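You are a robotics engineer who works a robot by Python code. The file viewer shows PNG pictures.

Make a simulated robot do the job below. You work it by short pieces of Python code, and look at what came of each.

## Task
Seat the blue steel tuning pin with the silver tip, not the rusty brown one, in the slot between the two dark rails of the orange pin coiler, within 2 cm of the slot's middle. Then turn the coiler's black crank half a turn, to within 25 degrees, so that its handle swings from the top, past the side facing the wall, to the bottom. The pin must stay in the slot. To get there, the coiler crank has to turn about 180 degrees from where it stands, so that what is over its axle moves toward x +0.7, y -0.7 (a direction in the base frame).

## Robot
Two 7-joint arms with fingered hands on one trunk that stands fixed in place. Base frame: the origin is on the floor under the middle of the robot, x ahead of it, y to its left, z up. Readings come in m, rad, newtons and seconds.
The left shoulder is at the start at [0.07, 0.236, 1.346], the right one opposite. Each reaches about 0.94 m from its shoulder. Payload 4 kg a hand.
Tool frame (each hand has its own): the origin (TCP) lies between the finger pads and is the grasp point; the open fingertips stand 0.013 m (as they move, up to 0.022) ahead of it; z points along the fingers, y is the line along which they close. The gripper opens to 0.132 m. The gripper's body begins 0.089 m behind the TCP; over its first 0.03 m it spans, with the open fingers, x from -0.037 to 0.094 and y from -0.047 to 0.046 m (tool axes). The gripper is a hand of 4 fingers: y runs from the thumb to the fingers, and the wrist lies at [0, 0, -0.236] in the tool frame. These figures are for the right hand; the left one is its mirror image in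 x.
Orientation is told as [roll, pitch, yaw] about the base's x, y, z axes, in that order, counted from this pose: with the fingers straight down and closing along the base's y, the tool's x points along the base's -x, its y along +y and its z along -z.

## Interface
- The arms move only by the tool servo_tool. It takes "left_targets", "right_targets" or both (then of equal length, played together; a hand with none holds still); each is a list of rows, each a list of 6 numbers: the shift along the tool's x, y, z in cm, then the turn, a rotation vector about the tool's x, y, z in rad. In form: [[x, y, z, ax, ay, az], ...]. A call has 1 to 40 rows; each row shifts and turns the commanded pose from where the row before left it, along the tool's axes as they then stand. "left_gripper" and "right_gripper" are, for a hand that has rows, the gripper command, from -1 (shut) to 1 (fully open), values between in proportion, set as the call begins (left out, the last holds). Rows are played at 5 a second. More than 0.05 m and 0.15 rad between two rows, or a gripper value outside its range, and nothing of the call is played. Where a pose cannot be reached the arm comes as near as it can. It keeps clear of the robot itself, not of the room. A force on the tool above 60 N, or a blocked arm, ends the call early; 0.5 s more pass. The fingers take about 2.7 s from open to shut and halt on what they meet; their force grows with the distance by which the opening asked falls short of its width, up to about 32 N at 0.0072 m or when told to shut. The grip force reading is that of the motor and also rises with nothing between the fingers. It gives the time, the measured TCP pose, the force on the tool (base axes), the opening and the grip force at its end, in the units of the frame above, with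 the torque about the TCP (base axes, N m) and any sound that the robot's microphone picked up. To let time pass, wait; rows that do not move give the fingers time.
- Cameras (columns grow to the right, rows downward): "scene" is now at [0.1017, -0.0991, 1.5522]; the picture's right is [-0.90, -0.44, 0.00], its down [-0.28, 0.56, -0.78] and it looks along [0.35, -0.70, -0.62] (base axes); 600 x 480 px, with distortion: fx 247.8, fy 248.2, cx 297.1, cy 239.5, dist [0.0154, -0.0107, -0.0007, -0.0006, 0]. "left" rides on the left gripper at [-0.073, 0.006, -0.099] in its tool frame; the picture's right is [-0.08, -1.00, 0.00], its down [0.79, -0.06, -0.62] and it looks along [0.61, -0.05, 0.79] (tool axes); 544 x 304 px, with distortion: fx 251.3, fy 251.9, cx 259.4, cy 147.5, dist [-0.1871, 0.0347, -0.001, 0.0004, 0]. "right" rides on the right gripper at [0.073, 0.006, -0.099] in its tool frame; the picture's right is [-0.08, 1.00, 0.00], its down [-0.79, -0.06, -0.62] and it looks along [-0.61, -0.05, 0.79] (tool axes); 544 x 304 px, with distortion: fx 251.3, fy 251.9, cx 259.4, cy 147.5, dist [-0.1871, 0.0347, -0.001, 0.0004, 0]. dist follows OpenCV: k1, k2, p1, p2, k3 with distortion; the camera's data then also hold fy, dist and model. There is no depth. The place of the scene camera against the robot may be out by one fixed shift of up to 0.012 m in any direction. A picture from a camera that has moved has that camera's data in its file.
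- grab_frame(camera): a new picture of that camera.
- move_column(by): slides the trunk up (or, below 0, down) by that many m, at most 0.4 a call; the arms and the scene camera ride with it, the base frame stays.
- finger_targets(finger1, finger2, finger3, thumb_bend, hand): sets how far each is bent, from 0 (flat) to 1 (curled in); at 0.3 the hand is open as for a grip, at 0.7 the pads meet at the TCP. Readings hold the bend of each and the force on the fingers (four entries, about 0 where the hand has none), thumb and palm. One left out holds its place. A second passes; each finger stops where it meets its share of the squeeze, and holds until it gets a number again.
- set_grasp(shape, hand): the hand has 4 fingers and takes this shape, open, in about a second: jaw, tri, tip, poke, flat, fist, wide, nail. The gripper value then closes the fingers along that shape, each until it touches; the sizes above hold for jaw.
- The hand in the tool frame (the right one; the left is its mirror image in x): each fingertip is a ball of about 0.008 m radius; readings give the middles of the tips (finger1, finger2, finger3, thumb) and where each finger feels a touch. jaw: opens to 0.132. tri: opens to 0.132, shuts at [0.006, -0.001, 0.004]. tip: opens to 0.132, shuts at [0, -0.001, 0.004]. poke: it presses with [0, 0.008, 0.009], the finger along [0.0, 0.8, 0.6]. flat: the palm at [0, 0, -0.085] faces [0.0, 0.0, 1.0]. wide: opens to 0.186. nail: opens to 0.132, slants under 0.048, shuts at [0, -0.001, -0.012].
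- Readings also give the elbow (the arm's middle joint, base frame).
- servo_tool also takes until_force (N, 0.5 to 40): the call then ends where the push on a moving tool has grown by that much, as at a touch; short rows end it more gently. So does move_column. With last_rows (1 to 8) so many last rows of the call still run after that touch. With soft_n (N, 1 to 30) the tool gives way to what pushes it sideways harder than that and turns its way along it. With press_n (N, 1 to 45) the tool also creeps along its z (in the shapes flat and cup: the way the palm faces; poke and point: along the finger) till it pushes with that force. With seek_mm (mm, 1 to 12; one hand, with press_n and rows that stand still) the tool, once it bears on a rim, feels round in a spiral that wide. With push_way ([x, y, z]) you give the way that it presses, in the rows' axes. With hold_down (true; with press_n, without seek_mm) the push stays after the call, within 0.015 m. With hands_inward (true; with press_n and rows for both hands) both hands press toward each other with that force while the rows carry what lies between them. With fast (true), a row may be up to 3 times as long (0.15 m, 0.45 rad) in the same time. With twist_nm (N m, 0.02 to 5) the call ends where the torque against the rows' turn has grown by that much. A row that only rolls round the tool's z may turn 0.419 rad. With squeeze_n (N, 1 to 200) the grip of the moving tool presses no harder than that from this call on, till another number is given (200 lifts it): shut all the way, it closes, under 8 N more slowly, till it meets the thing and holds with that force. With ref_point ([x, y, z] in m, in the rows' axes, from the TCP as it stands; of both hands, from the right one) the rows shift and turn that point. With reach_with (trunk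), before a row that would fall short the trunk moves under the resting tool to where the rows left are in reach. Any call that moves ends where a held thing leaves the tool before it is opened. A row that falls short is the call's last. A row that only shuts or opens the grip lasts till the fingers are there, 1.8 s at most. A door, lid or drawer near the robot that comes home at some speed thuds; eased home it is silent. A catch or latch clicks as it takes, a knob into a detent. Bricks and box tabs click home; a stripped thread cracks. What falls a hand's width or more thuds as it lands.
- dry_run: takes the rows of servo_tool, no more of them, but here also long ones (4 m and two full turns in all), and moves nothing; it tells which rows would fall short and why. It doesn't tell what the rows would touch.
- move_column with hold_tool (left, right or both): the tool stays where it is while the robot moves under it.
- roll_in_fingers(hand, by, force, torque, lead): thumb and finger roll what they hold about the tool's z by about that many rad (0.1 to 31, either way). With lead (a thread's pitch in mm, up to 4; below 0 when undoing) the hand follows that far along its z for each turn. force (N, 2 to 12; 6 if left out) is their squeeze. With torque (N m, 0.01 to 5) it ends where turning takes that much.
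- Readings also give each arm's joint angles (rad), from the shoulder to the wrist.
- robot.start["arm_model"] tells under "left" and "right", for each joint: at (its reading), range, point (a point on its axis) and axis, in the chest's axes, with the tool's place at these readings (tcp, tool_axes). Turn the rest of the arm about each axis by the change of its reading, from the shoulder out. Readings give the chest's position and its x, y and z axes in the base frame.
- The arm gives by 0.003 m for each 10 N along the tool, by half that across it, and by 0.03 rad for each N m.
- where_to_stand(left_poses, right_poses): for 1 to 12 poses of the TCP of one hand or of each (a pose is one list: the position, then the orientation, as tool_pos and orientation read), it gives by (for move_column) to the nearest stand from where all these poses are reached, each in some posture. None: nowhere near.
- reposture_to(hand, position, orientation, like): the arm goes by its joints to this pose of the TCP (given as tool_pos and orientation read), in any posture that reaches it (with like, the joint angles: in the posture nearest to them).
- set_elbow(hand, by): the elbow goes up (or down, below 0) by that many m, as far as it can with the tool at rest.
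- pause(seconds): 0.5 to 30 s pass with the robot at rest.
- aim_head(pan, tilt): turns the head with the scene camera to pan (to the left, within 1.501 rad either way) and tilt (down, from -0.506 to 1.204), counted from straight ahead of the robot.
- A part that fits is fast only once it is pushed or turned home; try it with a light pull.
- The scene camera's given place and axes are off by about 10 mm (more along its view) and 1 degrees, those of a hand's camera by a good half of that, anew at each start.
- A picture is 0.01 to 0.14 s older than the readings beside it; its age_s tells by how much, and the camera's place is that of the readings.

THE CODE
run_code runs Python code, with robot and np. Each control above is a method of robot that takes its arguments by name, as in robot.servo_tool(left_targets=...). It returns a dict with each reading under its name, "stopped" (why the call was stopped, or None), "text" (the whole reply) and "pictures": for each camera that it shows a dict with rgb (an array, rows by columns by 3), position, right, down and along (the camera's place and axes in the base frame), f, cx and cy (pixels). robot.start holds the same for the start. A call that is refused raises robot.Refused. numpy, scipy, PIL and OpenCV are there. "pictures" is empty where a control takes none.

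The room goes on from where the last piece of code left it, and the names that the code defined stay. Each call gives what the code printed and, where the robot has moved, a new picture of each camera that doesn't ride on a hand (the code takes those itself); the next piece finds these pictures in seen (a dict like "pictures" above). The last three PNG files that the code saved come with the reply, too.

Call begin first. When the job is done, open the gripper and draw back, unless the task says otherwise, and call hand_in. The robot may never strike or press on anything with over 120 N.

Request:
begin()

```text
The code runs in /workdir/runs/start0.
t: 0.0
left_tool_pos: [0.4767, -0.0908, 1.3494]
left_orientation: [0.001, 0.002, 0.0]
left_wrist_force: [-0.2, -0.1, -0.3]
left_wrist_torque: [0.01, 0.0, -0.01]
left_width: 0.132
left_grasp_force: 0.0
left_shape: jaw
left_bend: [0.3, 0.3, 0.3, 0.3]
left_finger forces: [0.0, 0.0, 0.0, 0.1, 0.0, 0.0]
left_fingertips: [[-0.023, 0.0734, 0.0056], [-0.0004, 0.0743, 0.005], [0.023, 0.0738, 0.005], [0.0003, -0.0759, 0.0026]]
left_joint angles: [2.627, -0.197, -2.131, 1.292, -1.126, 1.199, -1.681]
left_elbow: [0.2489, 0.1411, 1.63]
right_tool_pos: [0.3892, -0.4175, 1.3358]
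right_orientation: [0.001, -0.001, 0.0]
right_wrist_force: [-0.2, 0.7, -0.2]
right_wrist_torque: [-0.03, 0.01, -0.02]
right_width: 0.1319
right_grasp_force: 0.1
right_shape: jaw
right_bend: [0.3, 0.3, 0.3, 0.3]
right_finger forces: [0.0, 0.0, 0.0, 0.1, 0.0, 0.1]
right_fingertips: [[0.0235, 0.0742, 0.0047], [0.0004, 0.0736, 0.0054], [-0.0229, 0.0737, 0.0051], [0.0003, -0.0751, 0.0041]]
right_joint angles: [0.049, 2.459, 0.225, 1.916, -1.429, 0.915, 0.501]
right_elbow: [0.0871, -0.4497, 1.622]
trunk travel left (down, up): [-0.825, 0.115]
chest position: [0.0029, -0.004, 1.3446]
chest axes: [[1.0, 0.0, -0.0025], [0.0, 1.0, 0.0019], [0.0025, -0.0019, 1.0]]
head pan, tilt: [-1.11, 0.667]
at 0 s; pictures: scene
```

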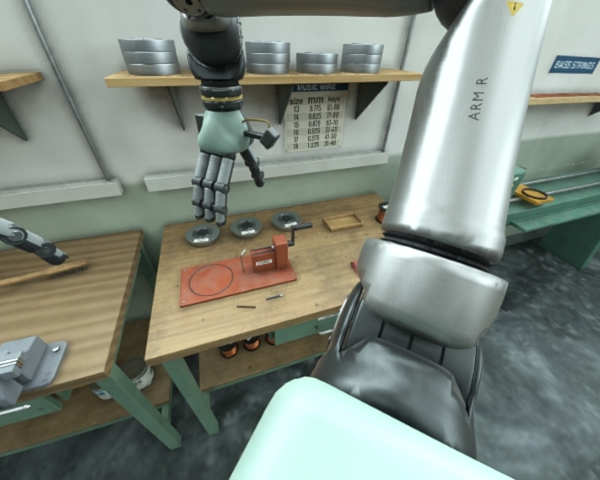

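```python
from PIL import Image
import cv2, json
print(robot.start.keys())
print(robot.start['arm_model'])
def save(p,name,scale=1,crop=None):
    im=Image.fromarray(p['rgb'])
    if crop: im=im.crop(crop)
    if scale!=1: im=im.resize((int(im.width*scale),int(im.height*scale)),Image.BICUBIC)
    im.save(name)
s=robot.start['pictures']['scene']
print({k:v for k,v in s.items() if k!='rgb'})
save(s,'s.png',5,(150,180,400,380))
r=robot.grab_frame(camera='right'); pr=r['pictures']['right']; save(pr,'r.png',2)
print({k:v for k,v in pr.items() if k!='rgb'})
l=robot.grab_frame(camera='left'); pl=l['pictures']['left']; save(pl,'l.png',2)
```

```text
dict_keys(['stopped', 'text', 't', 'left_tool_pos', 'left_orientation', 'left_wrist_force', 'left_wrist_torque', 'left_width', 'left_grasp_force', 'left_shape', 'left_bend', 'left_finger forces', 'left_fingertips', 'left_joint angles', 'left_elbow', 'right_tool_pos', 'right_orientation', 'right_wrist_force', 'right_wrist_torque', 'right_width', 'right_grasp_force', 'right_shape', 'right_bend', 'right_finger forces', 'right_fingertips', 'right_joint angles', 'right_elbow', 'trunk travel left (down, up)', 'chest position', 'chest axes', 'head pan, tilt', 'pictures', 'arm_model'])
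{'left': {'at': [2.62655, -0.19722, -2.1307, 1.29154, -1.12504, 1.19922, -1.6811], 'range': [[-1.15192, 2.96706], [-0.40143, 2.56563], [-2.56563, 2.56563], [0.03491, 2.51327], [-1.46608, 1.46608], [-2.00713, 2.00713], [-3.00197, 3.00197]], 'point': [[0.0666, 0.1648, 0.0001], [0.0666, 0.238, 0.0], [0.1167, 0.2178, 0.0891], [0.2456, 0.1444, 0.2843], [0.3967, -0.0932, 0.2709], [0.4695, -0.0853, 0.2427], [0.4697, -0.0854, 0.1877]], 'axis': [[0.0, -1.0, 0.0019], [-0.8715, 0.0009, 0.4904], [-0.4809, 0.1944, -0.855], [0.7895, 0.5202, -0.3258], [-0.3571, -0.0425, -0.9331], [-0.1101, 0.9939, -0.0031], [-0.0041, 0.0026, 1.0]], 'slides': [False, False, False, False, False, False, False], 'tcp': [0.4705, -0.0859, 0.0064], 'tool_axes': [[-1.0, 0.0, -0.0041], [0.0, 1.0, -0.0026], [0.0041, -0.0026, -1.0]]}, 'right': {'at': [0.04887, 2.45969, 0.22585, 1.9162, -1.42873, 0.9149, 0.50091], 'range': [[-1.15192, 2.96706], [-0.40143, 2.56563], [-2.56563, 2.56563], [0.03491, 2.51327], [-1.46608, 1.46608], [-2.00713, 2.00713], [-3.00197, 3.00197]], 'point': [[0.0666, -0.1597, 0.0007], [0.0666, -0.233, 0.0009], [0.0624, -0.2985, 0.0818], [0.0831, -0.446, 0.2766], [0.3506, -0.3571, 0.2782], [0.3807, -0.4118, 0.2306], [0.3809, -0.4119, 0.1756]], 'axis': [[0.0, -1.0, 0.0019], [-0.9987, -0.0001, -0.0514], [-0.0399, -0.6289, 0.7765], [-0.2552, 0.7578, 0.6006], [0.2895, -0.5327, 0.7952], [0.8771, 0.4803, 0.0024], [0.0043, -0.0028, -1.0]], 'slides': [False, False, False, False, False, False, False], 'tcp': [0.3817, -0.4124, -0.0057], 'tool_axes': [[-1.0, -0.0001, -0.0043], [-0.0001, 1.0, -0.0028], [0.0043, -0.0028, -1.0]]}}
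{'position': array([ 0.1017, -0.0991,  1.5522]), 'right': array([-0.8958, -0.4445,  0.0014]), 'down': array([-0.2771,  0.5558, -0.7838]), 'along': array([ 0.3476, -0.7025, -0.621 ]), 'f': 247.8, 'cx': 297.1, 'cy': 239.5, 'fy': 248.2, 'dist': array([ 0.0154, -0.0107, -0.0007, -0.0006,  0.    ]), 'model': 'radial', 'age_s': 0.034}
{'position': array([ 0.3167, -0.4126,  1.4351]), 'right': array([7.78e-02, 9.97e-01, 6.00e-04]), 'down': array([ 0.7852, -0.0617,  0.616 ]), 'along': array([ 0.6142, -0.0475, -0.7877]), 'f': 251.3, 'cx': 259.4, 'cy': 147.5, 'fy': 251.9, 'dist': array([-0.1871,  0.0347, -0.001 ,  0.0004,  0.    ]), 'model': 'radial', 'age_s': 0.036}
at 0 s; pictures: s.png, r.png, l.png
```

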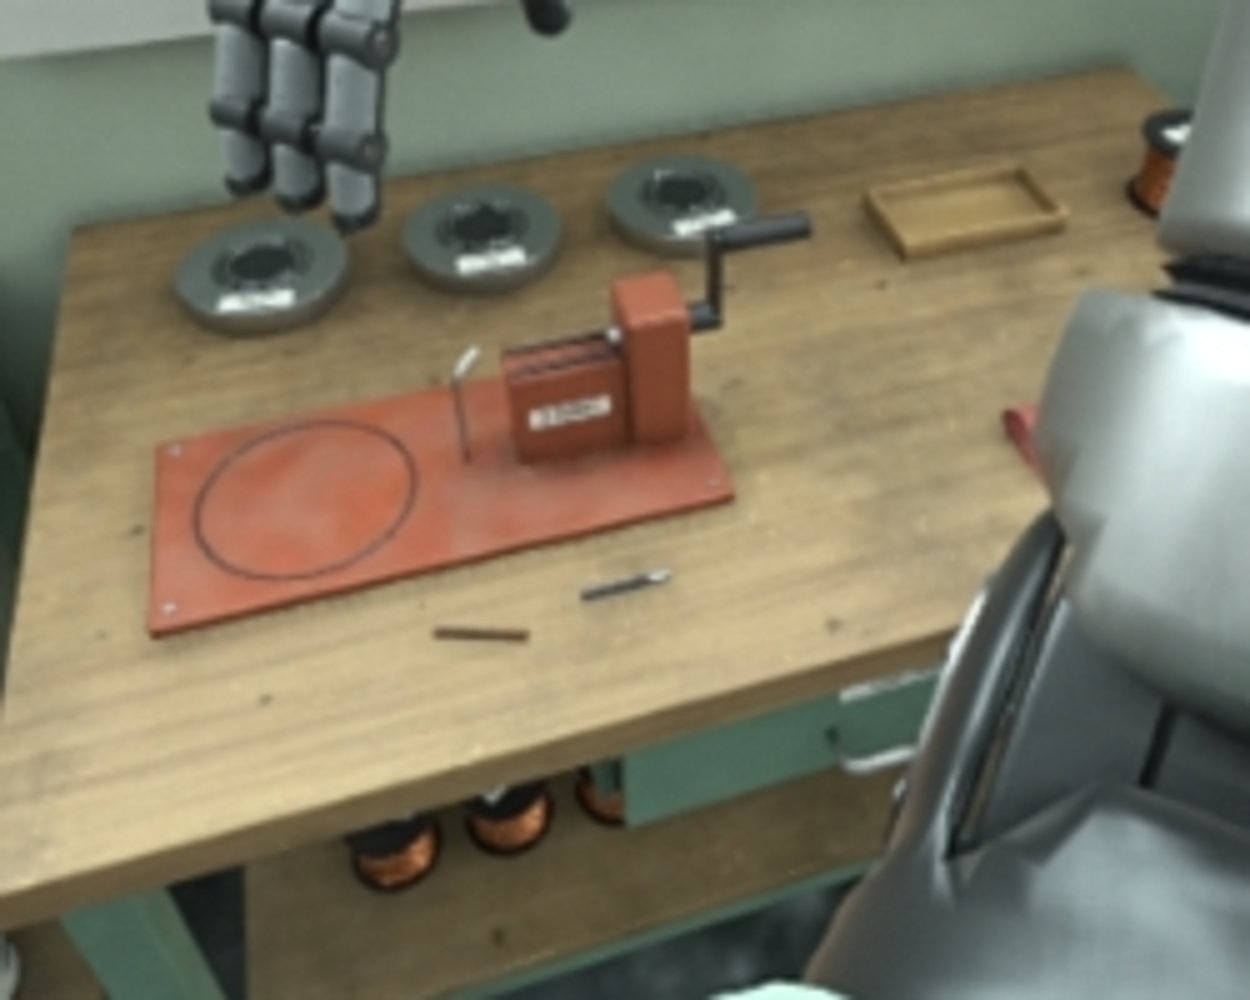

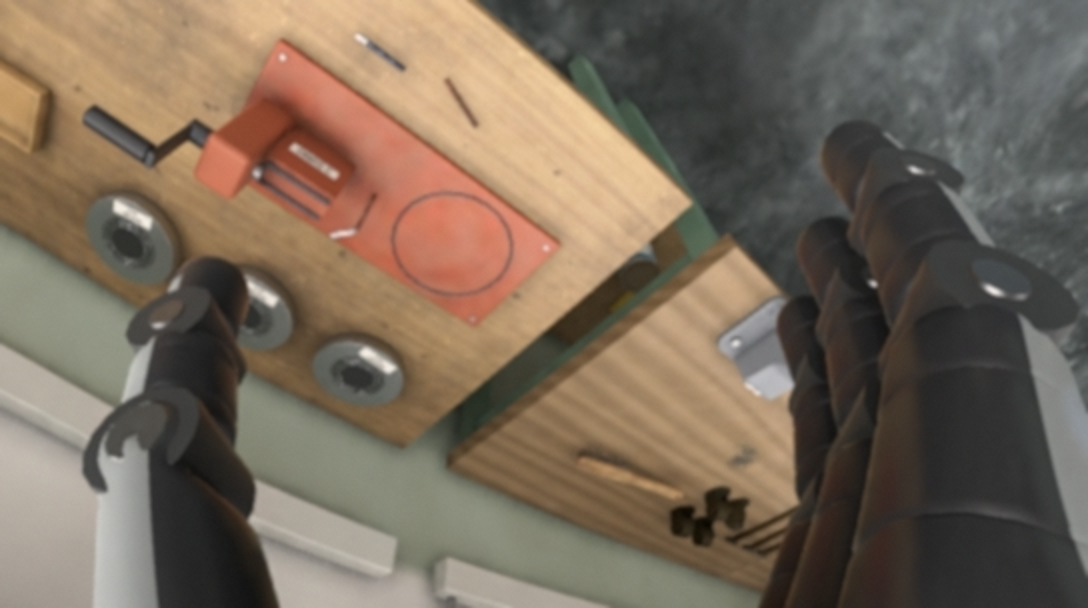

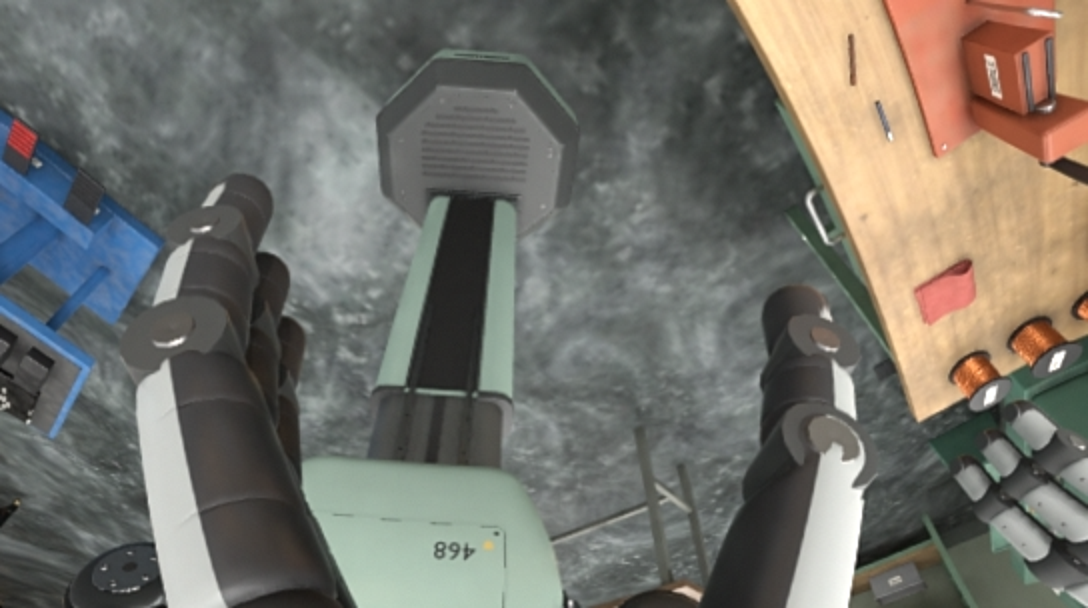

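```python
from scipy.spatial.transform import Rotation as Rot
np.set_printoptions(precision=4,suppress=True)
def K(p): return np.array([[p['f'],0,p['cx']],[0,p['fy'],p['cy']],[0,0,1.]])
def CR(p): return np.array([p['right'],p['down'],p['along']]).T
def ray(p,uv):
    x=cv2.undistortPointsIter(np.array([[uv]],float),K(p),np.array(p['dist']),None,None,(3,100,1e-9))[0,0]
    d=CR(p)@np.array([x[0],x[1],1]); return np.array(p['position']),d/np.linalg.norm(d)
def proj(p,X):
    X=np.atleast_2d(X); Xc=(X-p['position'])@CR(p)
    return cv2.projectPoints(Xc,np.zeros(3),np.zeros(3),K(p),np.array(p['dist']))[0][:,0]
def tri(obs):
    A=np.zeros((3,3));b=np.zeros(3);rs=[]
    for p,uv in obs:
        o,d=ray(p,uv);M=np.eye(3)-np.outer(d,d);A+=M;b+=M@o;rs.append((o,M))
    X=np.linalg.solve(A,b); return X,np.array([np.linalg.norm(M@(X-o)) for o,M in rs])
def onz(p,uv,z):
    o,d=ray(p,uv); return o+d*(z-o[2])/d[2]
def S(u,v): return (s,(150+(u+.5)/5-.5,180+(v+.5)/5-.5))
def H(p,u,v,sc=2,o=(0,0)): return (p,(o[0]+(u+.5)/sc-.5,o[1]+(v+.5)/sc-.5))
pts={'pin blue end':[S(583,596),H(pr,404,68),H(pl,879,102)],
'pin silver':[S(670,574),H(pr,357,37),H(pl,890,140)],
'rust a':[S(434,632),H(pr,477,126),H(pl,851,35)],
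'rust b':[S(528,636),H(pr,447,78),H(pl,853,85)],
'screw FR':[S(713,482),H(pr,282,58),H(pl,944,147)],
'screw FL':[S(168,608),H(pr,547,247)],
'screw BL':[S(174,450),H(pr,473,319)],
'handle end':[S(808,224),H(pr,88,116)],
'handle root':[S(714,240),H(pr,152,158)],
'axle end':[S(714,316),H(pr,195,130)],
'chuck':[S(614,336),H(pr,257,173),H(pl,1047,106)],
'table corner':[S(75,228),H(pr,405,446)],
}
for k,v in pts.items(): print(k,*tri(v))
```

```text
pin blue end [ 0.4384 -0.5486  0.8578] [0.0068 0.0037 0.0043]
pin silver [ 0.3945 -0.5928  0.8571] [0.0066 0.0043 0.0031]
rust a [ 0.5109 -0.4747  0.8612] [0.0051 0.0023 0.003 ]
rust b [ 0.4531 -0.5016  0.8595] [0.0057 0.0028 0.0032]
screw FR [ 0.4034 -0.6801  0.8663] [0.0088 0.0059 0.0033]
screw FL [ 0.6823 -0.4035  0.8646] [0. 0.]
screw BL [ 0.8068 -0.5221  0.8538] [0.0024 0.0024]
handle end [ 0.398  -0.8365  1.0063] [0.0089 0.0089]
handle root [ 0.4556 -0.7882  1.0007] [0.0073 0.0073]
axle end [ 0.4537 -0.7791  0.9312] [0.005 0.005]
chuck [ 0.4986 -0.7013  0.9597] [0.0085 0.0056 0.0035]
table corner [ 1.1219 -0.7019  0.8557] [0.0033 0.0033]
at 0 s; pictures: none, as the robot has not moved
```

```python
R0=np.diag([-1.,1,-1])
def Rori(o): return Rot.from_euler('xyz',o).as_matrix()@R0
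def oriR(R): return Rot.from_matrix(R@R0).as_euler('xyz')
last=dict(robot.start)
def upd(r):
    global last
    for k,v in r.items(): last[k]=v
    return r
def pose(h='right'): return np.array(last[h+'_tool_pos']),Rori(last[h+'_orientation'])
def rows_between(p0,Ra,p1,Rb,ds=0.03,da=0.12,n=None):
    rv=Rot.from_matrix(Ra.T@Rb).as_rotvec()
    if n is None: n=max(1,int(np.ceil(max(np.linalg.norm(p1-p0)/ds,np.linalg.norm(rv)/da))))
    rows=[];R=Ra
    for i in range(n):
        d=R.T@(p1-p0)/n
        rows.append([*map(float,d*100),*map(float,rv/n)])
        R=R@Rot.from_rotvec(rv/n).as_matrix()
    return rows
def show(r,h='right'):
    print('t',r.get('t'),'stop:',r.get('stopped'),'pos',r.get(h+'_tool_pos'),'ori',r.get(h+'_orientation'),'F',r.get(h+'_wrist_force'),'T',r.get(h+'_wrist_torque'),'w',r.get(h+'_width'),'g',r.get(h+'_grasp_force'))
def goto(p,R=None,h='right',ds=0.03,da=0.12,quiet=False,**kw):
    p0,Ra=pose(h)
    if R is None: R=Ra
    rows=rows_between(p0,Ra,np.array(p,float),R,ds,da)
    r=upd(robot.servo_tool(**{h+'_targets':rows},**kw))
    if not quiet: show(r,h)
    return r
def dry(poses,h='right'):
    p0,Ra=pose(h);rows=[]
    for p,R in poses:
        rows+=rows_between(p0,Ra,np.array(p,float),R,n=1);p0,Ra=np.array(p,float),R
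    return robot.dry_run(**{h+'_targets':rows})['text']
def pic(c='right'):
    r=robot.grab_frame(camera=c); return r['pictures'][c]
U=np.array([1,1,0])/2**.5; N=np.array([1,-1,0])/2**.5; Z=np.array([0,0,1.])
Y45=Rori([0,0,np.pi/4]); Y135=Rori([0,0,-3*np.pi/4])
print(dry([([0.42,-0.57,1.15],Y45),([0.417,-0.571,0.86],Y45),([0.417,-0.571,1.05],Y45),([0.525,-0.675,1.05],Y45),([0.525,-0.675,0.96],Y45)]))
print(dry([([0.42,-0.57,1.15],Y135),([0.417,-0.571,0.86],Y135),([0.417,-0.571,1.05],Y135),([0.525,-0.675,1.05],Y135),([0.525,-0.675,0.96],Y135)]))
for R in (Y45,Y135):
    o=list(oriR(R))
    print(robot.where_to_stand(right_poses=[[0.417,-0.571,0.86]+o,[0.525,-0.675,0.96]+o,[0.525,-0.675,1.05]+o])['text'])
```

```text
right hand would fall short: row 5 (row 5: joint 1 at its end (1 is at the shoulder); short by 0.003 m and 0.0 rad; another posture of the arm reaches the last pose; with reach_with the robot looks for a place from which the rows are in reach)
right fingertips at the last pose, as now bent (base frame): [[0.454, -0.638, 0.956], [0.47, -0.622, 0.956], [0.486, -0.605, 0.956], [0.576, -0.727, 0.957]]
every row is in reach
right fingertips at the last pose, as now bent (base frame): [[0.591, -0.71, 0.956], [0.575, -0.726, 0.956], [0.559, -0.743, 0.956], [0.47, -0.621, 0.957]]
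by: -0.1
by: -0.1
at 0 s; pictures: scene
```

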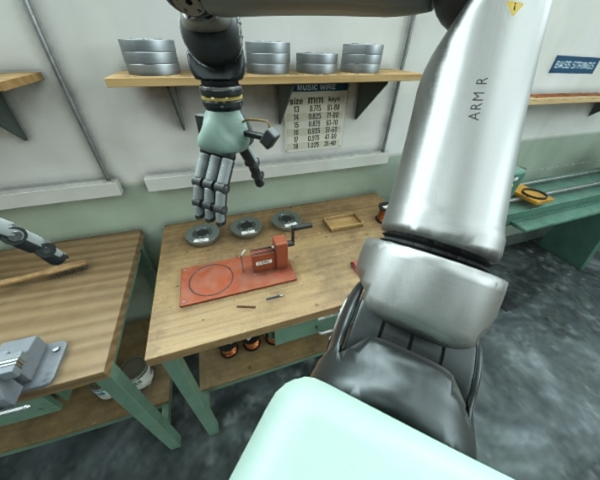

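```python
r=upd(robot.move_column(by=-0.1)); show(r)
r=upd(robot.set_grasp(shape='nail',hand='right')); print(r['text'])
r=goto([0.40,-0.60,1.12],Y45)
print(r['right_joint angles'],r['right_elbow'])
p1=pic(); save(p1,'r.png',2)
```

```text
t 1.8 stop: None pos [0.3874, -0.4186, 1.2377] ori [0.001, -0.001, 0.0] F [-0.1, 0.1, 0.1] T [0.0, 0.01, 0.03] w 0.1319 g 0.1
t: 2.7
left_tool_pos: [0.4764, -0.0906, 1.2496]
left_orientation: [0.001, 0.002, 0.0]
left_wrist_force: [-0.6, -0.1, 0.2]
left_wrist_torque: [-0.01, 0.01, 0.02]
left_width: 0.132
left_grasp_force: 0.0
left_shape: jaw
left_bend: [0.3, 0.3, 0.3, 0.3]
left_finger forces: [0.0, 0.1, 0.1, 0.0, 0.0, 0.0]
left_fingertips: [[-0.023, 0.0734, 0.0056], [-0.0004, 0.0743, 0.005], [0.023, 0.0738, 0.005], [0.0003, -0.0759, 0.0026]]
left_joint angles: [2.627, -0.199, -2.135, 1.292, -1.119, 1.203, -1.677]
left_elbow: [0.2512, 0.1415, 1.5278]
right_tool_pos: [0.3887, -0.417, 1.2353]
right_orientation: [0.001, 0.001, 0.0]
right_wrist_force: [0.2, -0.7, 0.4]
right_wrist_torque: [-0.01, -0.04, 0.0]
right_width: 0.132
right_grasp_force: 0.2
right_shape: nail
right_bend: [0.04, 0.3, 0.04, 0.25]
right_finger forces: [0.0, 0.0, 0.0, 0.0, 0.1, 0.0]
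right_fingertips: [[0.0228, 0.0998, -0.0111], [0.0004, 0.0736, 0.0054], [-0.0235, 0.1011, -0.011], [-0.0002, -0.0755, 0.0036]]
right_joint angles: [0.047, 2.459, 0.225, 1.915, -1.428, 0.916, 0.501]
right_elbow: [0.0884, -0.4487, 1.5211]
trunk travel left (down, up): [-0.725, 0.215]
chest position: [0.0027, -0.0025, 1.2468]
chest axes: [[1.0, 0.0, -0.0026], [0.0, 1.0, 0.0019], [0.0026, -0.0019, 1.0]]
head pan, tilt: [-1.11, 0.667]
t 5.5 stop: None pos [0.3998, -0.5996, 1.1231] ori [-0.002, 0.005, 0.784] F [0.0, -0.5, -0.1] T [0.02, -0.01, -0.04] w 0.1319 g 0.2
[-0.073, 2.358, -0.253, 1.656, -1.14, 0.744, -0.604] [0.1154, -0.4871, 1.4833]
at 5 s; pictures: scene, r.png
```

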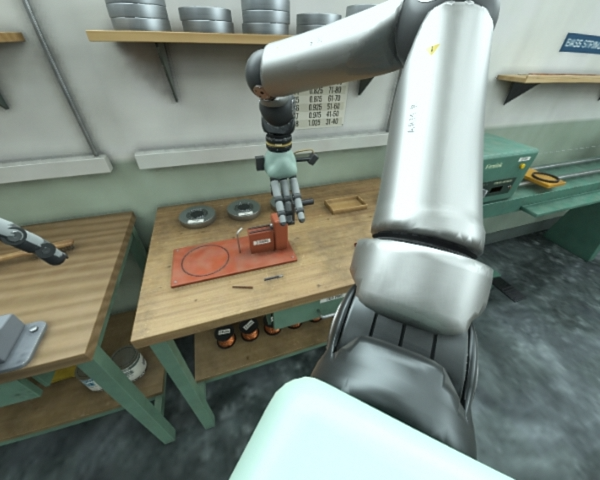

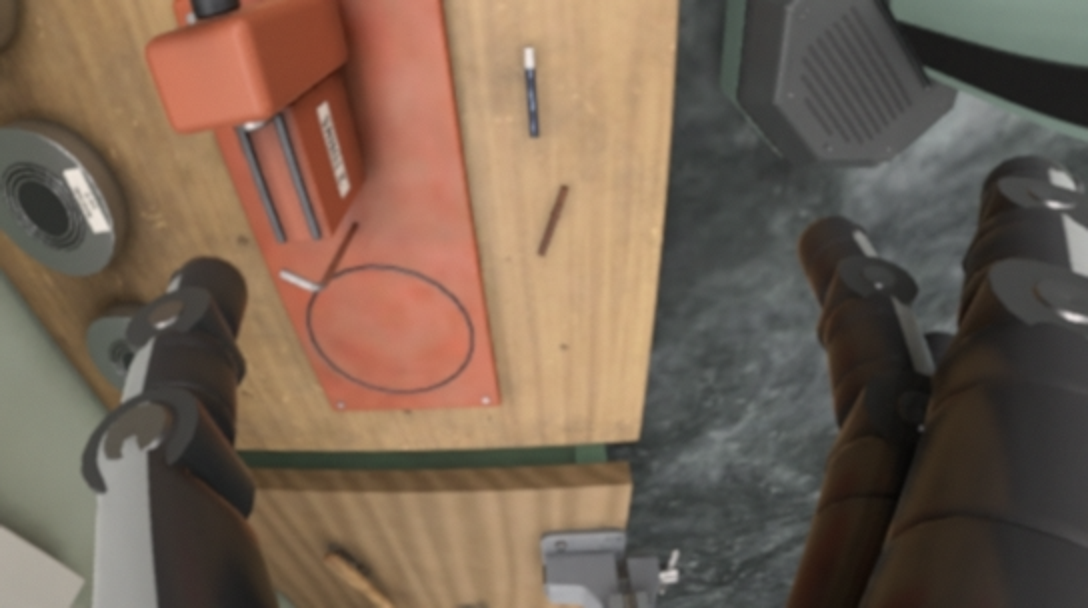

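```python
r=goto([0.50,-0.69,1.09],Y45); p2=pic(); save(p2,'r2.png',2)
r=goto([0.40,-0.79,1.10],Y45); p3=pic(); save(p3,'r3.png',2); print(r['right_joint angles'])
r=goto([0.34,-0.65,1.08],Y45); p4=pic(); save(p4,'r4.png',2)
```

```text
t 7.0 stop: None pos [0.4979, -0.6898, 1.0891] ori [-0.002, -0.005, 0.785] F [-0.2, 0.0, 0.6] T [0.0, -0.01, 0.01] w 0.1319 g 0.0
t 8.6 stop: None pos [0.4028, -0.7873, 1.0998] ori [0.005, 0.002, 0.788] F [0.3, 0.6, 0.1] T [0.0, 0.05, -0.03] w 0.1319 g 0.0
[-0.63, 2.307, -0.452, 0.86, -0.855, 1.187, -0.923]
t 10.3 stop: None pos [0.3353, -0.6538, 1.0791] ori [-0.001, 0.001, 0.787] F [-0.6, -0.1, 0.3] T [-0.03, 0.0, 0.02] w 0.1319 g 0.0
at 10 s; pictures: scene, r2.png, r3.png, r4.png
```

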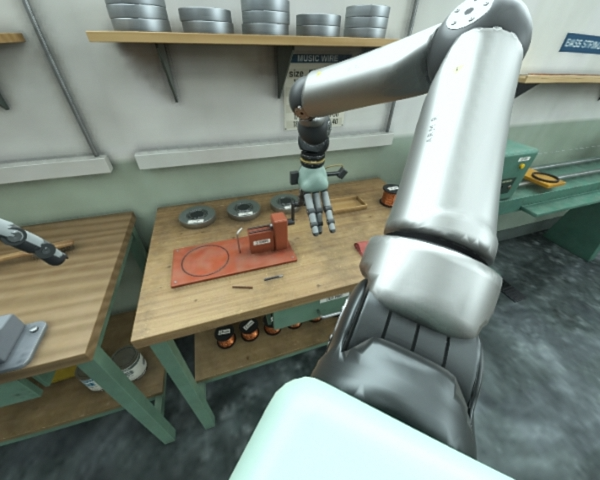

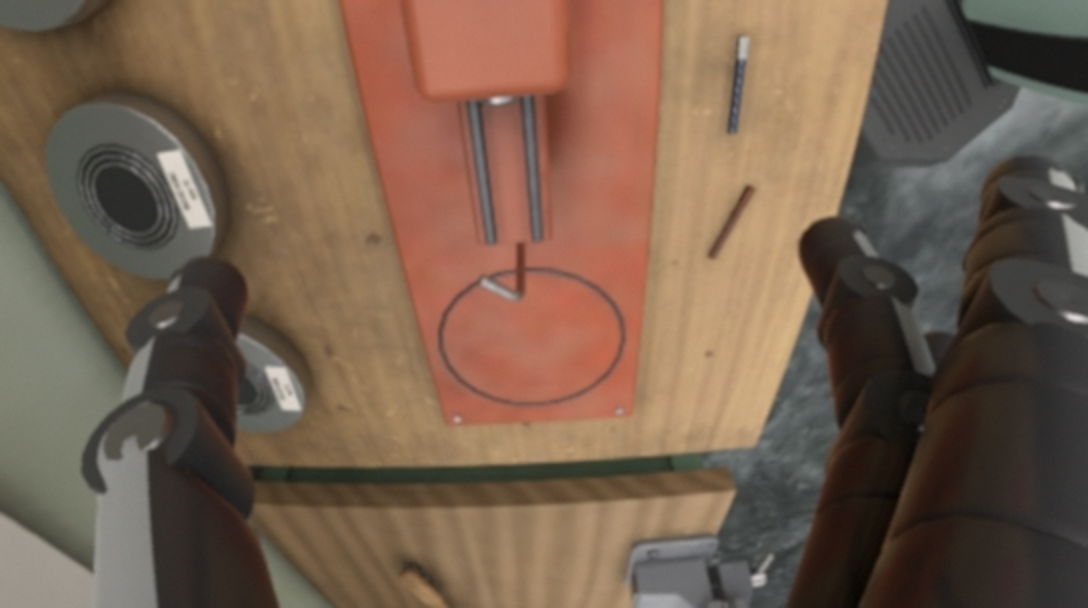

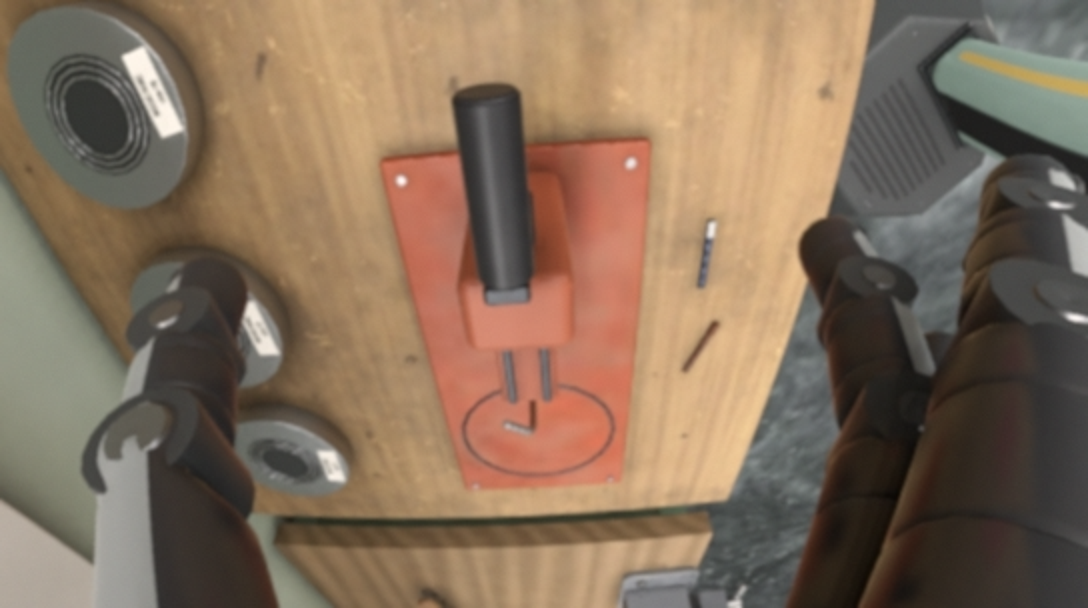

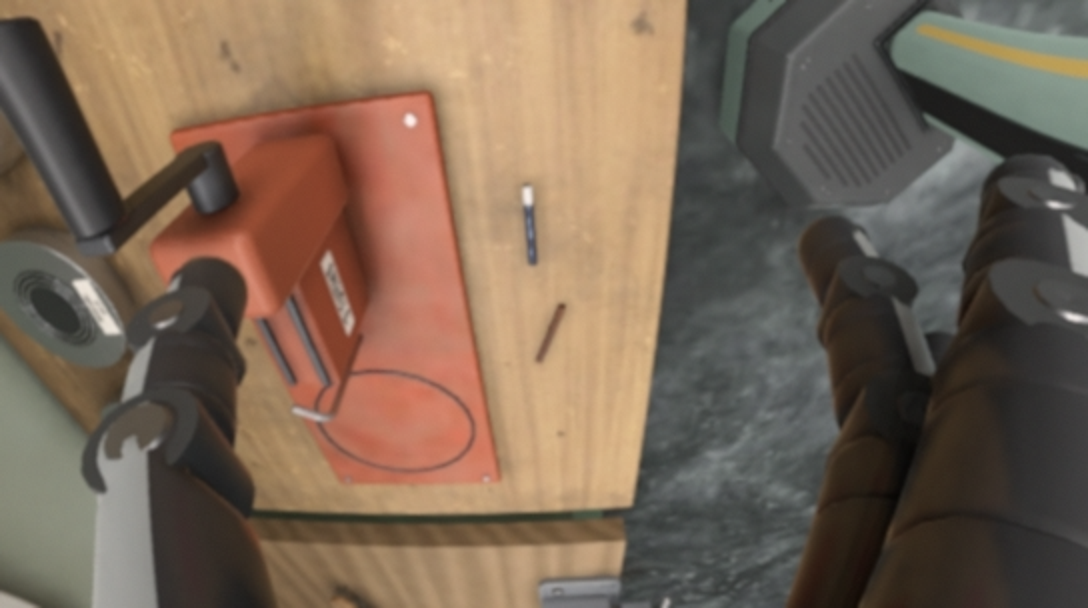

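```python
B=np.array([U,N,Z])
def b(X): return B@X
def w(u,n,z): return B.T@np.array([u,n,z],float)
pts={'pin blue end':[H(p1,534,136),H(p2,732,133),H(p3,701,287),H(p4,532,264),H(pr,404,68)],
'pin silver':[H(p1,529,47),H(p2,744,37),H(p3,712,220),H(p4,527,185),H(pr,357,37)],
'rust a':[H(p1,542,254),H(p2,712,257),H(p3,685,371),H(p4,539,361),H(pr,477,126)],
'rust b':[H(p1,565,186),H(p2,751,186),H(p3,716,322),H(p4,562,304),H(pr,447,78)],
'screw FR':[H(p3,631,163),H(p4,410,120),H(pr,282,58)],
'screw FL':[H(p1,486,400),H(p2,619,411),H(p3,611,479),H(p4,486,479),H(pr,547,247)],
'screw BL':[H(p1,342,405),H(p2,458,419),H(p3,476,486),H(p4,349,480),H(pr,473,319)],
'rail wall end':[H(p1,281,240),H(p2,490,243),H(p3,512,402),H(p4,293,384)],
'rail near end':[H(p1,316,237),H(p2,537,241),H(p3,547,400),H(p4,328,385)],
'guide top':[H(p1,283,274),H(p2,484,282),H(p3,506,425),H(p4,295,411)],
'handle end':[H(p3,487,93),H(p4,5,22),H(pr,88,116)],
'arm top':[H(p3,507,297),H(p4,96,247),H(pr,150,163)],
'tower top corner near':[H(p1,266,118),H(p2,563,90),H(p3,570,343),H(p4,268,316)],
'tower top corner wall':[H(p1,176,130),H(p2,424,97),H(p3,473,347)],
}
for k,v in pts.items():
    X,e=tri(v);print(k,X,'bench',b(X),e)
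save(p1,'a.png',6,(100,30,200,140));save(p2,'b.png',6,(200,20,300,140));save(p4,'c.png',4,(0,0,200,220))
```

```text
pin blue end [ 0.4361 -0.5517  0.8642] bench [-0.0817  0.6985  0.8642] [0.0019 0.0009 0.0019 0.0024 0.0028]
pin silver [ 0.3914 -0.5971  0.8634] bench [-0.1455  0.699   0.8634] [0.0008 0.0017 0.0025 0.0014 0.0033]
rust a [ 0.5098 -0.4784  0.8643] bench [0.0222 0.6987 0.8643] [0.0014 0.0015 0.0021 0.0021 0.0018]
rust b [ 0.4516 -0.5058  0.8618] bench [-0.0383  0.6769  0.8618] [0.0018 0.0016 0.0021 0.0021 0.002 ]
screw FR [ 0.401  -0.6846  0.8729] bench [-0.2006  0.7676  0.8729] [0.002  0.0021 0.0015]
screw FL [ 0.678  -0.4056  0.8754] bench [0.1926 0.7662 0.8754] [0.002  0.0013 0.0025 0.0021 0.0029]
screw BL [ 0.7934 -0.519   0.8745] bench [0.194  0.928  0.8745] [0.0011 0.0015 0.0015 0.0005 0.0014]
rail wall end [ 0.5595 -0.6574  0.9669] bench [-0.0692  0.8605  0.9669] [0.0003 0.0011 0.0008 0.0005]
rail near end [ 0.5421 -0.6399  0.9675] bench [-0.0691  0.8358  0.9675] [0.0008 0.0012 0.001  0.0012]
guide top [ 0.58   -0.6456  0.9701] bench [-0.0464  0.8666  0.9701] [0.0003 0.0008 0.0006 0.0005]
handle end [ 0.3867 -0.813   1.0396] bench [-0.3015  0.8483  1.0396] [0.0009 0.0007 0.0013]
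arm top [ 0.4404 -0.7603  1.0478] bench [-0.2263  0.849   1.0478] [0.0013 0.0023 0.0018]
tower top corner near [ 0.4706 -0.6927  1.0046] bench [-0.157   0.8226  1.0046] [0.0018 0.0007 0.0025 0.0022]
tower top corner wall [ 0.5068 -0.7294  1.0018] bench [-0.1574  0.8741  1.0018] [0.0006 0.0008 0.0008]
at 10 s; pictures: a.png, b.png, c.png
```

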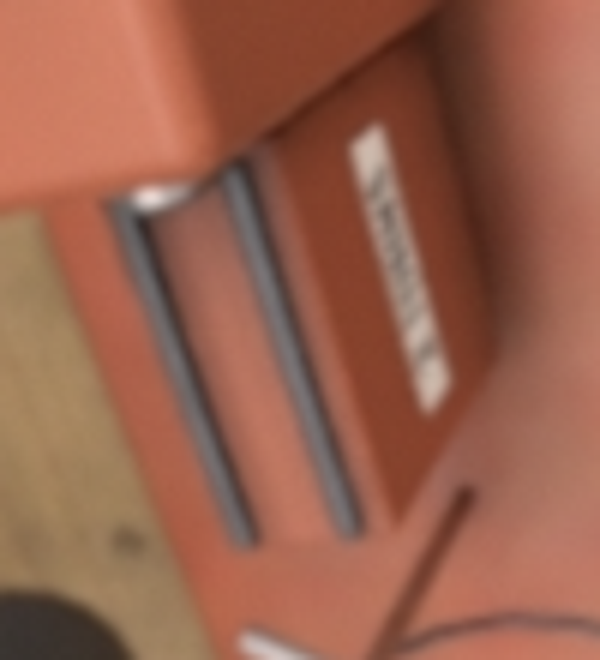

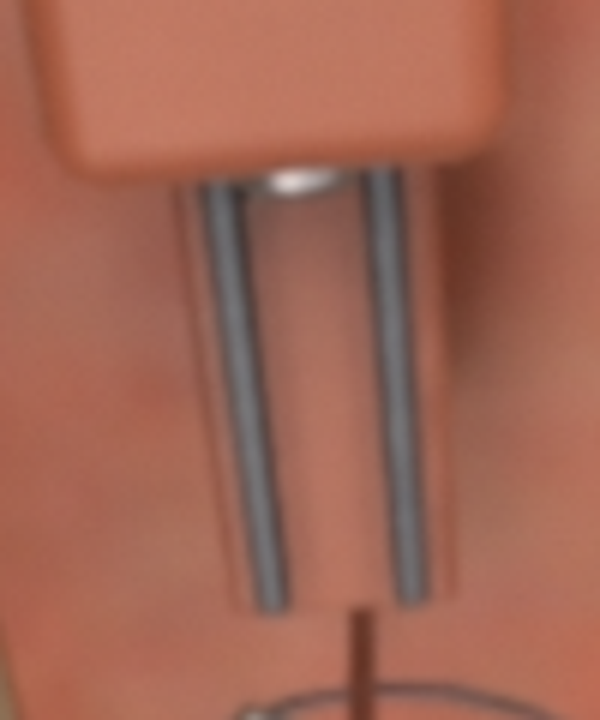

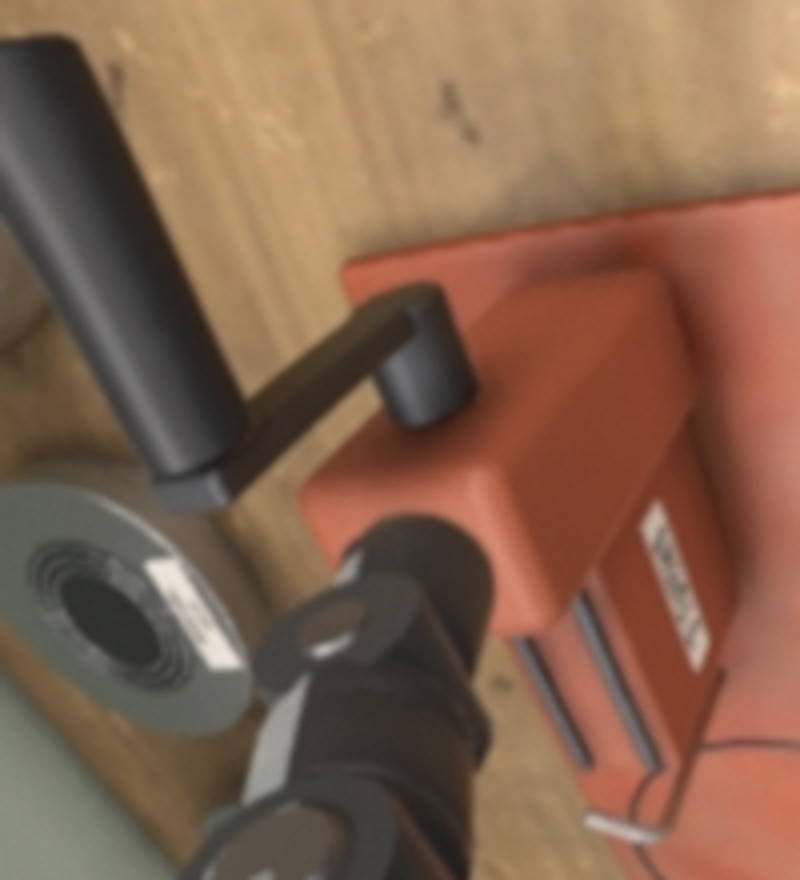

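```python
r=goto(w(-0.1136,0.699,1.03),Y45)
r=goto(w(-0.1136,0.699,0.93),Y45,right_gripper=-0.68)
r=upd(robot.servo_tool(right_targets=[[0]*6]*6)); show(r); print(r['right_fingertips'],r['right_bend'],r['right_joint angles'])
p5=pic(); save(p5,'r.png',2)
```

```text
t 11.9 stop: None pos [0.4172, -0.5723, 1.0308] ori [0.0, -0.004, 0.786] F [0.4, 0.6, 0.3] T [0.02, -0.02, 0.02] w 0.1319 g 0.1
t 13.3 stop: None pos [0.4146, -0.574, 0.93] ori [-0.003, 0.0, 0.788] F [0.6, 0.1, 0.5] T [0.03, 0.0, -0.03] w 0.0728 g 0.0
t 15.2 stop: None pos [0.4146, -0.5742, 0.9299] ori [-0.003, 0.0, 0.788] F [-0.1, -0.2, -0.4] T [-0.01, -0.01, 0.0] w 0.0212 g 0.1
[[0.0229, 0.1032, -0.0115], [-0.0004, 0.0193, -0.0103], [-0.0223, 0.1024, -0.0117], [-0.0005, -0.0201, -0.012]] [0.0, 0.69, 0.0, 0.53] [-0.379, 2.08, -0.15, 1.751, -0.925, 0.361, -0.421]
at 15 s; pictures: scene, r.png
```

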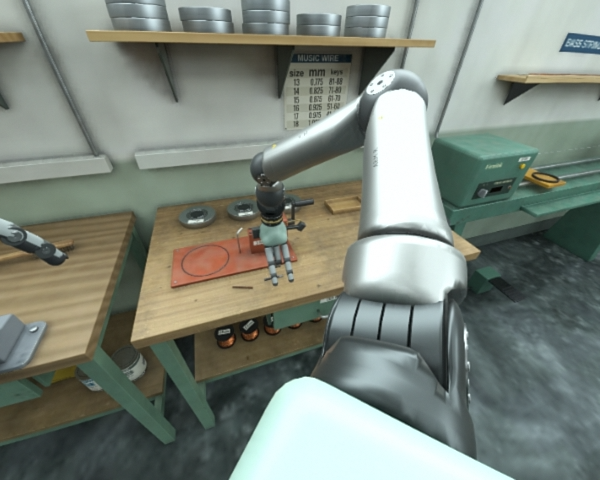

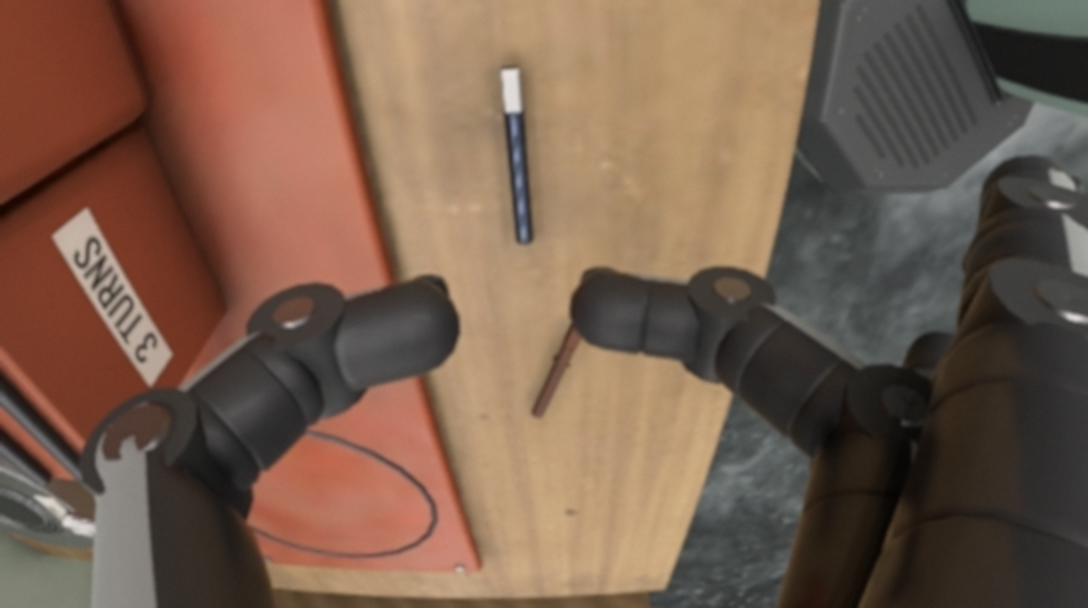

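```python
from PIL import ImageDraw
def tips(h='right'):
    p,R=pose(h); return p+np.array(last[h+'_fingertips'])@R.T
def overlay(p,Xs,name,sc=3,crop=None,rad=None):
    im=Image.fromarray(p['rgb']).resize((p['rgb'].shape[1]*sc,p['rgb'].shape[0]*sc),Image.BICUBIC);d=ImageDraw.Draw(im)
    for X in Xs:
        u,v=(proj(p,X)[0]+.5)*sc-.5
        rr=2 if rad is None else rad/np.linalg.norm(X-p['position'])*p['f']*sc
        d.ellipse([u-rr,v-rr,u+rr,v+rr],outline=(0,255,0))
    if crop: im=im.crop([c*sc for c in crop])
    im.save(name)
overlay(p5,tips()[[1,3]],'o.png',5,(160,20,380,220),0.008)
pts['pin blue end'].append(H(p5,524,242));pts['pin silver'].append(H(p5,510,69));pts['rust a'].append(H(p5,537,415));pts['screw FL'].append(H(p5,460,569))
from scipy.optimize import least_squares
def adj(p,x):
    q=dict(p);R=CR(p);q['position']=p['position']+R@x[:3];R2=R@Rot.from_rotvec(x[3:6]).as_matrix()
    q['right'],q['down'],q['along']=R2.T;return q
keys=[k for k in pts if 'tower' not in k]
X0=np.array([tri(pts[k])[0] for k in keys])
def res(x):
    o=[]
    for i,k in enumerate(keys):
        X=x[6+3*i:9+3*i]
        for p,uv in pts[k]: o+=list(proj(adj(p,x),X)[0]-uv)
    return np.r_[np.array(o)/0.8,x[:3]/0.004,x[3:6]/0.008]
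sol=least_squares(res,np.r_[np.zeros(6),X0.ravel()]);xc=sol.x[:6];print(xc,np.std(sol.fun),np.sqrt(np.diag(np.linalg.inv(sol.jac.T@sol.jac)))[:6])
for i,k in enumerate(keys): print(k,b(sol.x[6+3*i:9+3*i]))
overlay(adj(p5,xc),tips()[[1,3]],'o2.png',5,(160,20,380,220),0.008)
```

```text
[ 0.0019  0.0058  0.0037  0.0043 -0.0072  0.0033] 0.5548678477113358 [0.0016 0.0028 0.0033 0.0023 0.0021 0.0018]
pin blue end [-0.0784  0.7008  0.8679]
pin silver [-0.142   0.7003  0.8673]
rust a [0.0242 0.7018 0.8677]
rust b [-0.0354  0.6796  0.8653]
screw FR [-0.1977  0.7681  0.8788]
screw FL [0.193  0.7696 0.8777]
screw BL [0.1932 0.9295 0.8773]
rail wall end [-0.0639  0.8615  0.9668]
rail near end [-0.0635  0.8368  0.9673]
guide top [-0.0412  0.8676  0.9701]
handle end [-0.2965  0.8466  1.0419]
arm top [-0.2232  0.8476  1.0516]
at 15 s; pictures: o.png, o2.png
```

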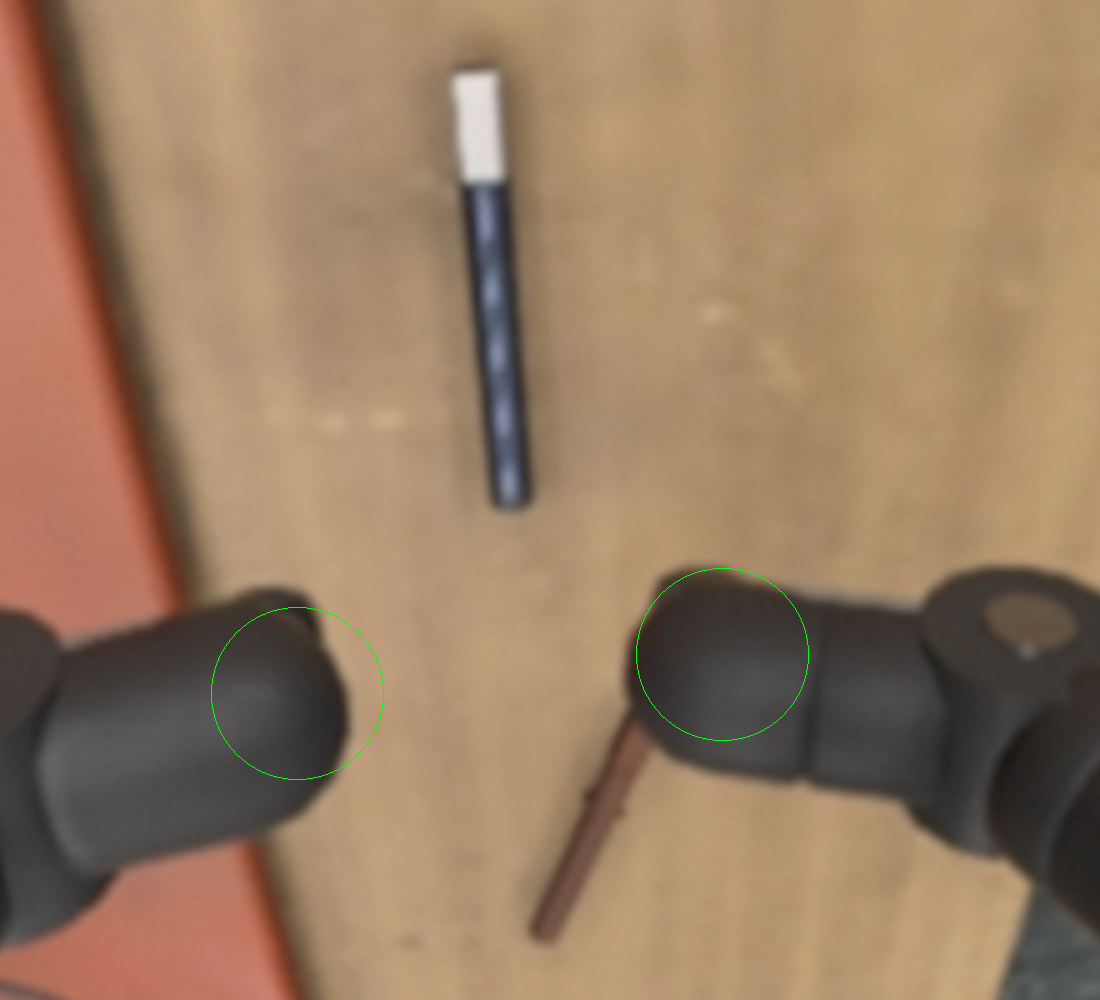

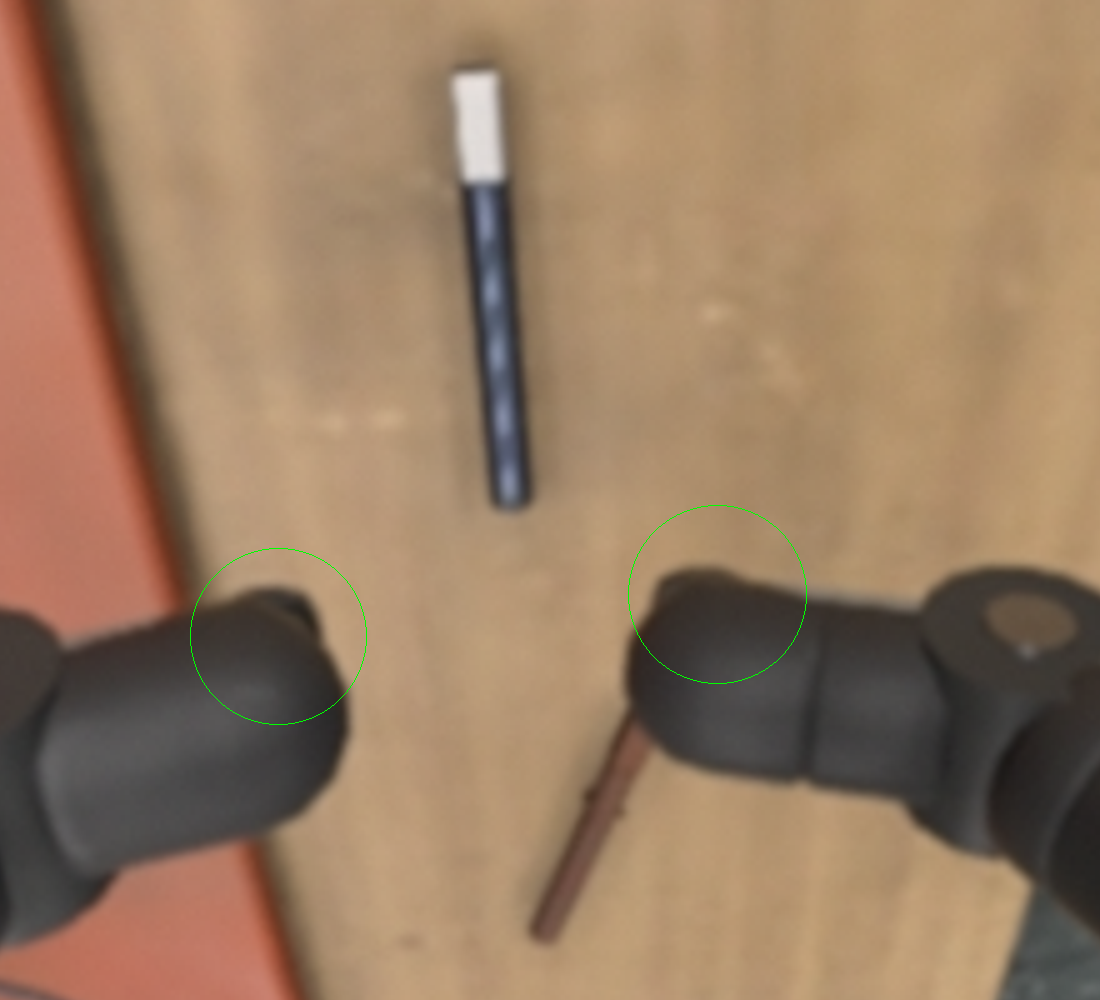

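```python
T5=tips()[[1,3]]; tipobs=[(p5,T5[0],H(p5,716,677,5,(160,20))[1]),(p5,T5[1],H(p5,258,705,5,(160,20))[1])]
def bundle():
    keys=[k for k in pts if 'tower' not in k]
    X0=np.array([tri(pts[k])[0] for k in keys])
    def res(x):
        o=[]
        for i,k in enumerate(keys):
            X=x[6+3*i:9+3*i]
            for p,uv in pts[k]: o+=list(proj(adj(p,x),X)[0]-uv)
        for p,X,uv in tipobs: o+=list((proj(adj(p,x),X)[0]-uv)/2)
        return np.r_[np.array(o)/0.8,x[:3]/0.004,x[3:6]/0.008]
    sol=least_squares(res,np.r_[np.zeros(6),X0.ravel()]);xc=sol.x[:6];print(xc,np.std(sol.fun))
    P={k:b(sol.x[6+3*i:9+3*i]) for i,k in enumerate(keys)}
    for k in P: print(k,P[k])
    return xc,P
xc,P=bundle()
pm=(P['pin blue end']+P['pin silver'])/2;print(pm)
r=goto(w(pm[0],pm[1],0.885),Y45,ds=0.015);print(b(pose()[0]))
p6=pic(); overlay(adj(p6,xc),[w(*pm),w(*P['pin blue end']),w(*P['pin silver']),tips()[[1,3]].mean(0)],'o.png',5,(160,20,380,220))
```

```text
[ 0.003  -0.0006  0.0086  0.0035 -0.0092  0.0022] 0.5994195104425706
pin blue end [-0.0798  0.7002  0.8593]
pin silver [-0.1436  0.6996  0.8588]
rust a [0.023  0.7012 0.8594]
rust b [-0.0368  0.679   0.8569]
screw FR [-0.1994  0.7676  0.8706]
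screw FL [0.1918 0.7692 0.8698]
screw BL [0.192  0.9293 0.8697]
rail wall end [-0.0659  0.8608  0.9595]
rail near end [-0.0655  0.8361  0.9599]
guide top [-0.0432  0.8669  0.9628]
handle end [-0.2985  0.8457  1.0344]
arm top [-0.225   0.8468  1.0439]
[-0.1117  0.6999  0.8591]
t 16.3 stop: None pos [0.4151, -0.5725, 0.8835] ori [0.005, 0.003, 0.779] F [-0.1, 0.0, -0.8] T [0.01, -0.01, -0.04] w 0.021 g 0.0
[-0.1113  0.6983  0.8835]
at 16 s; pictures: scene, o.png
```

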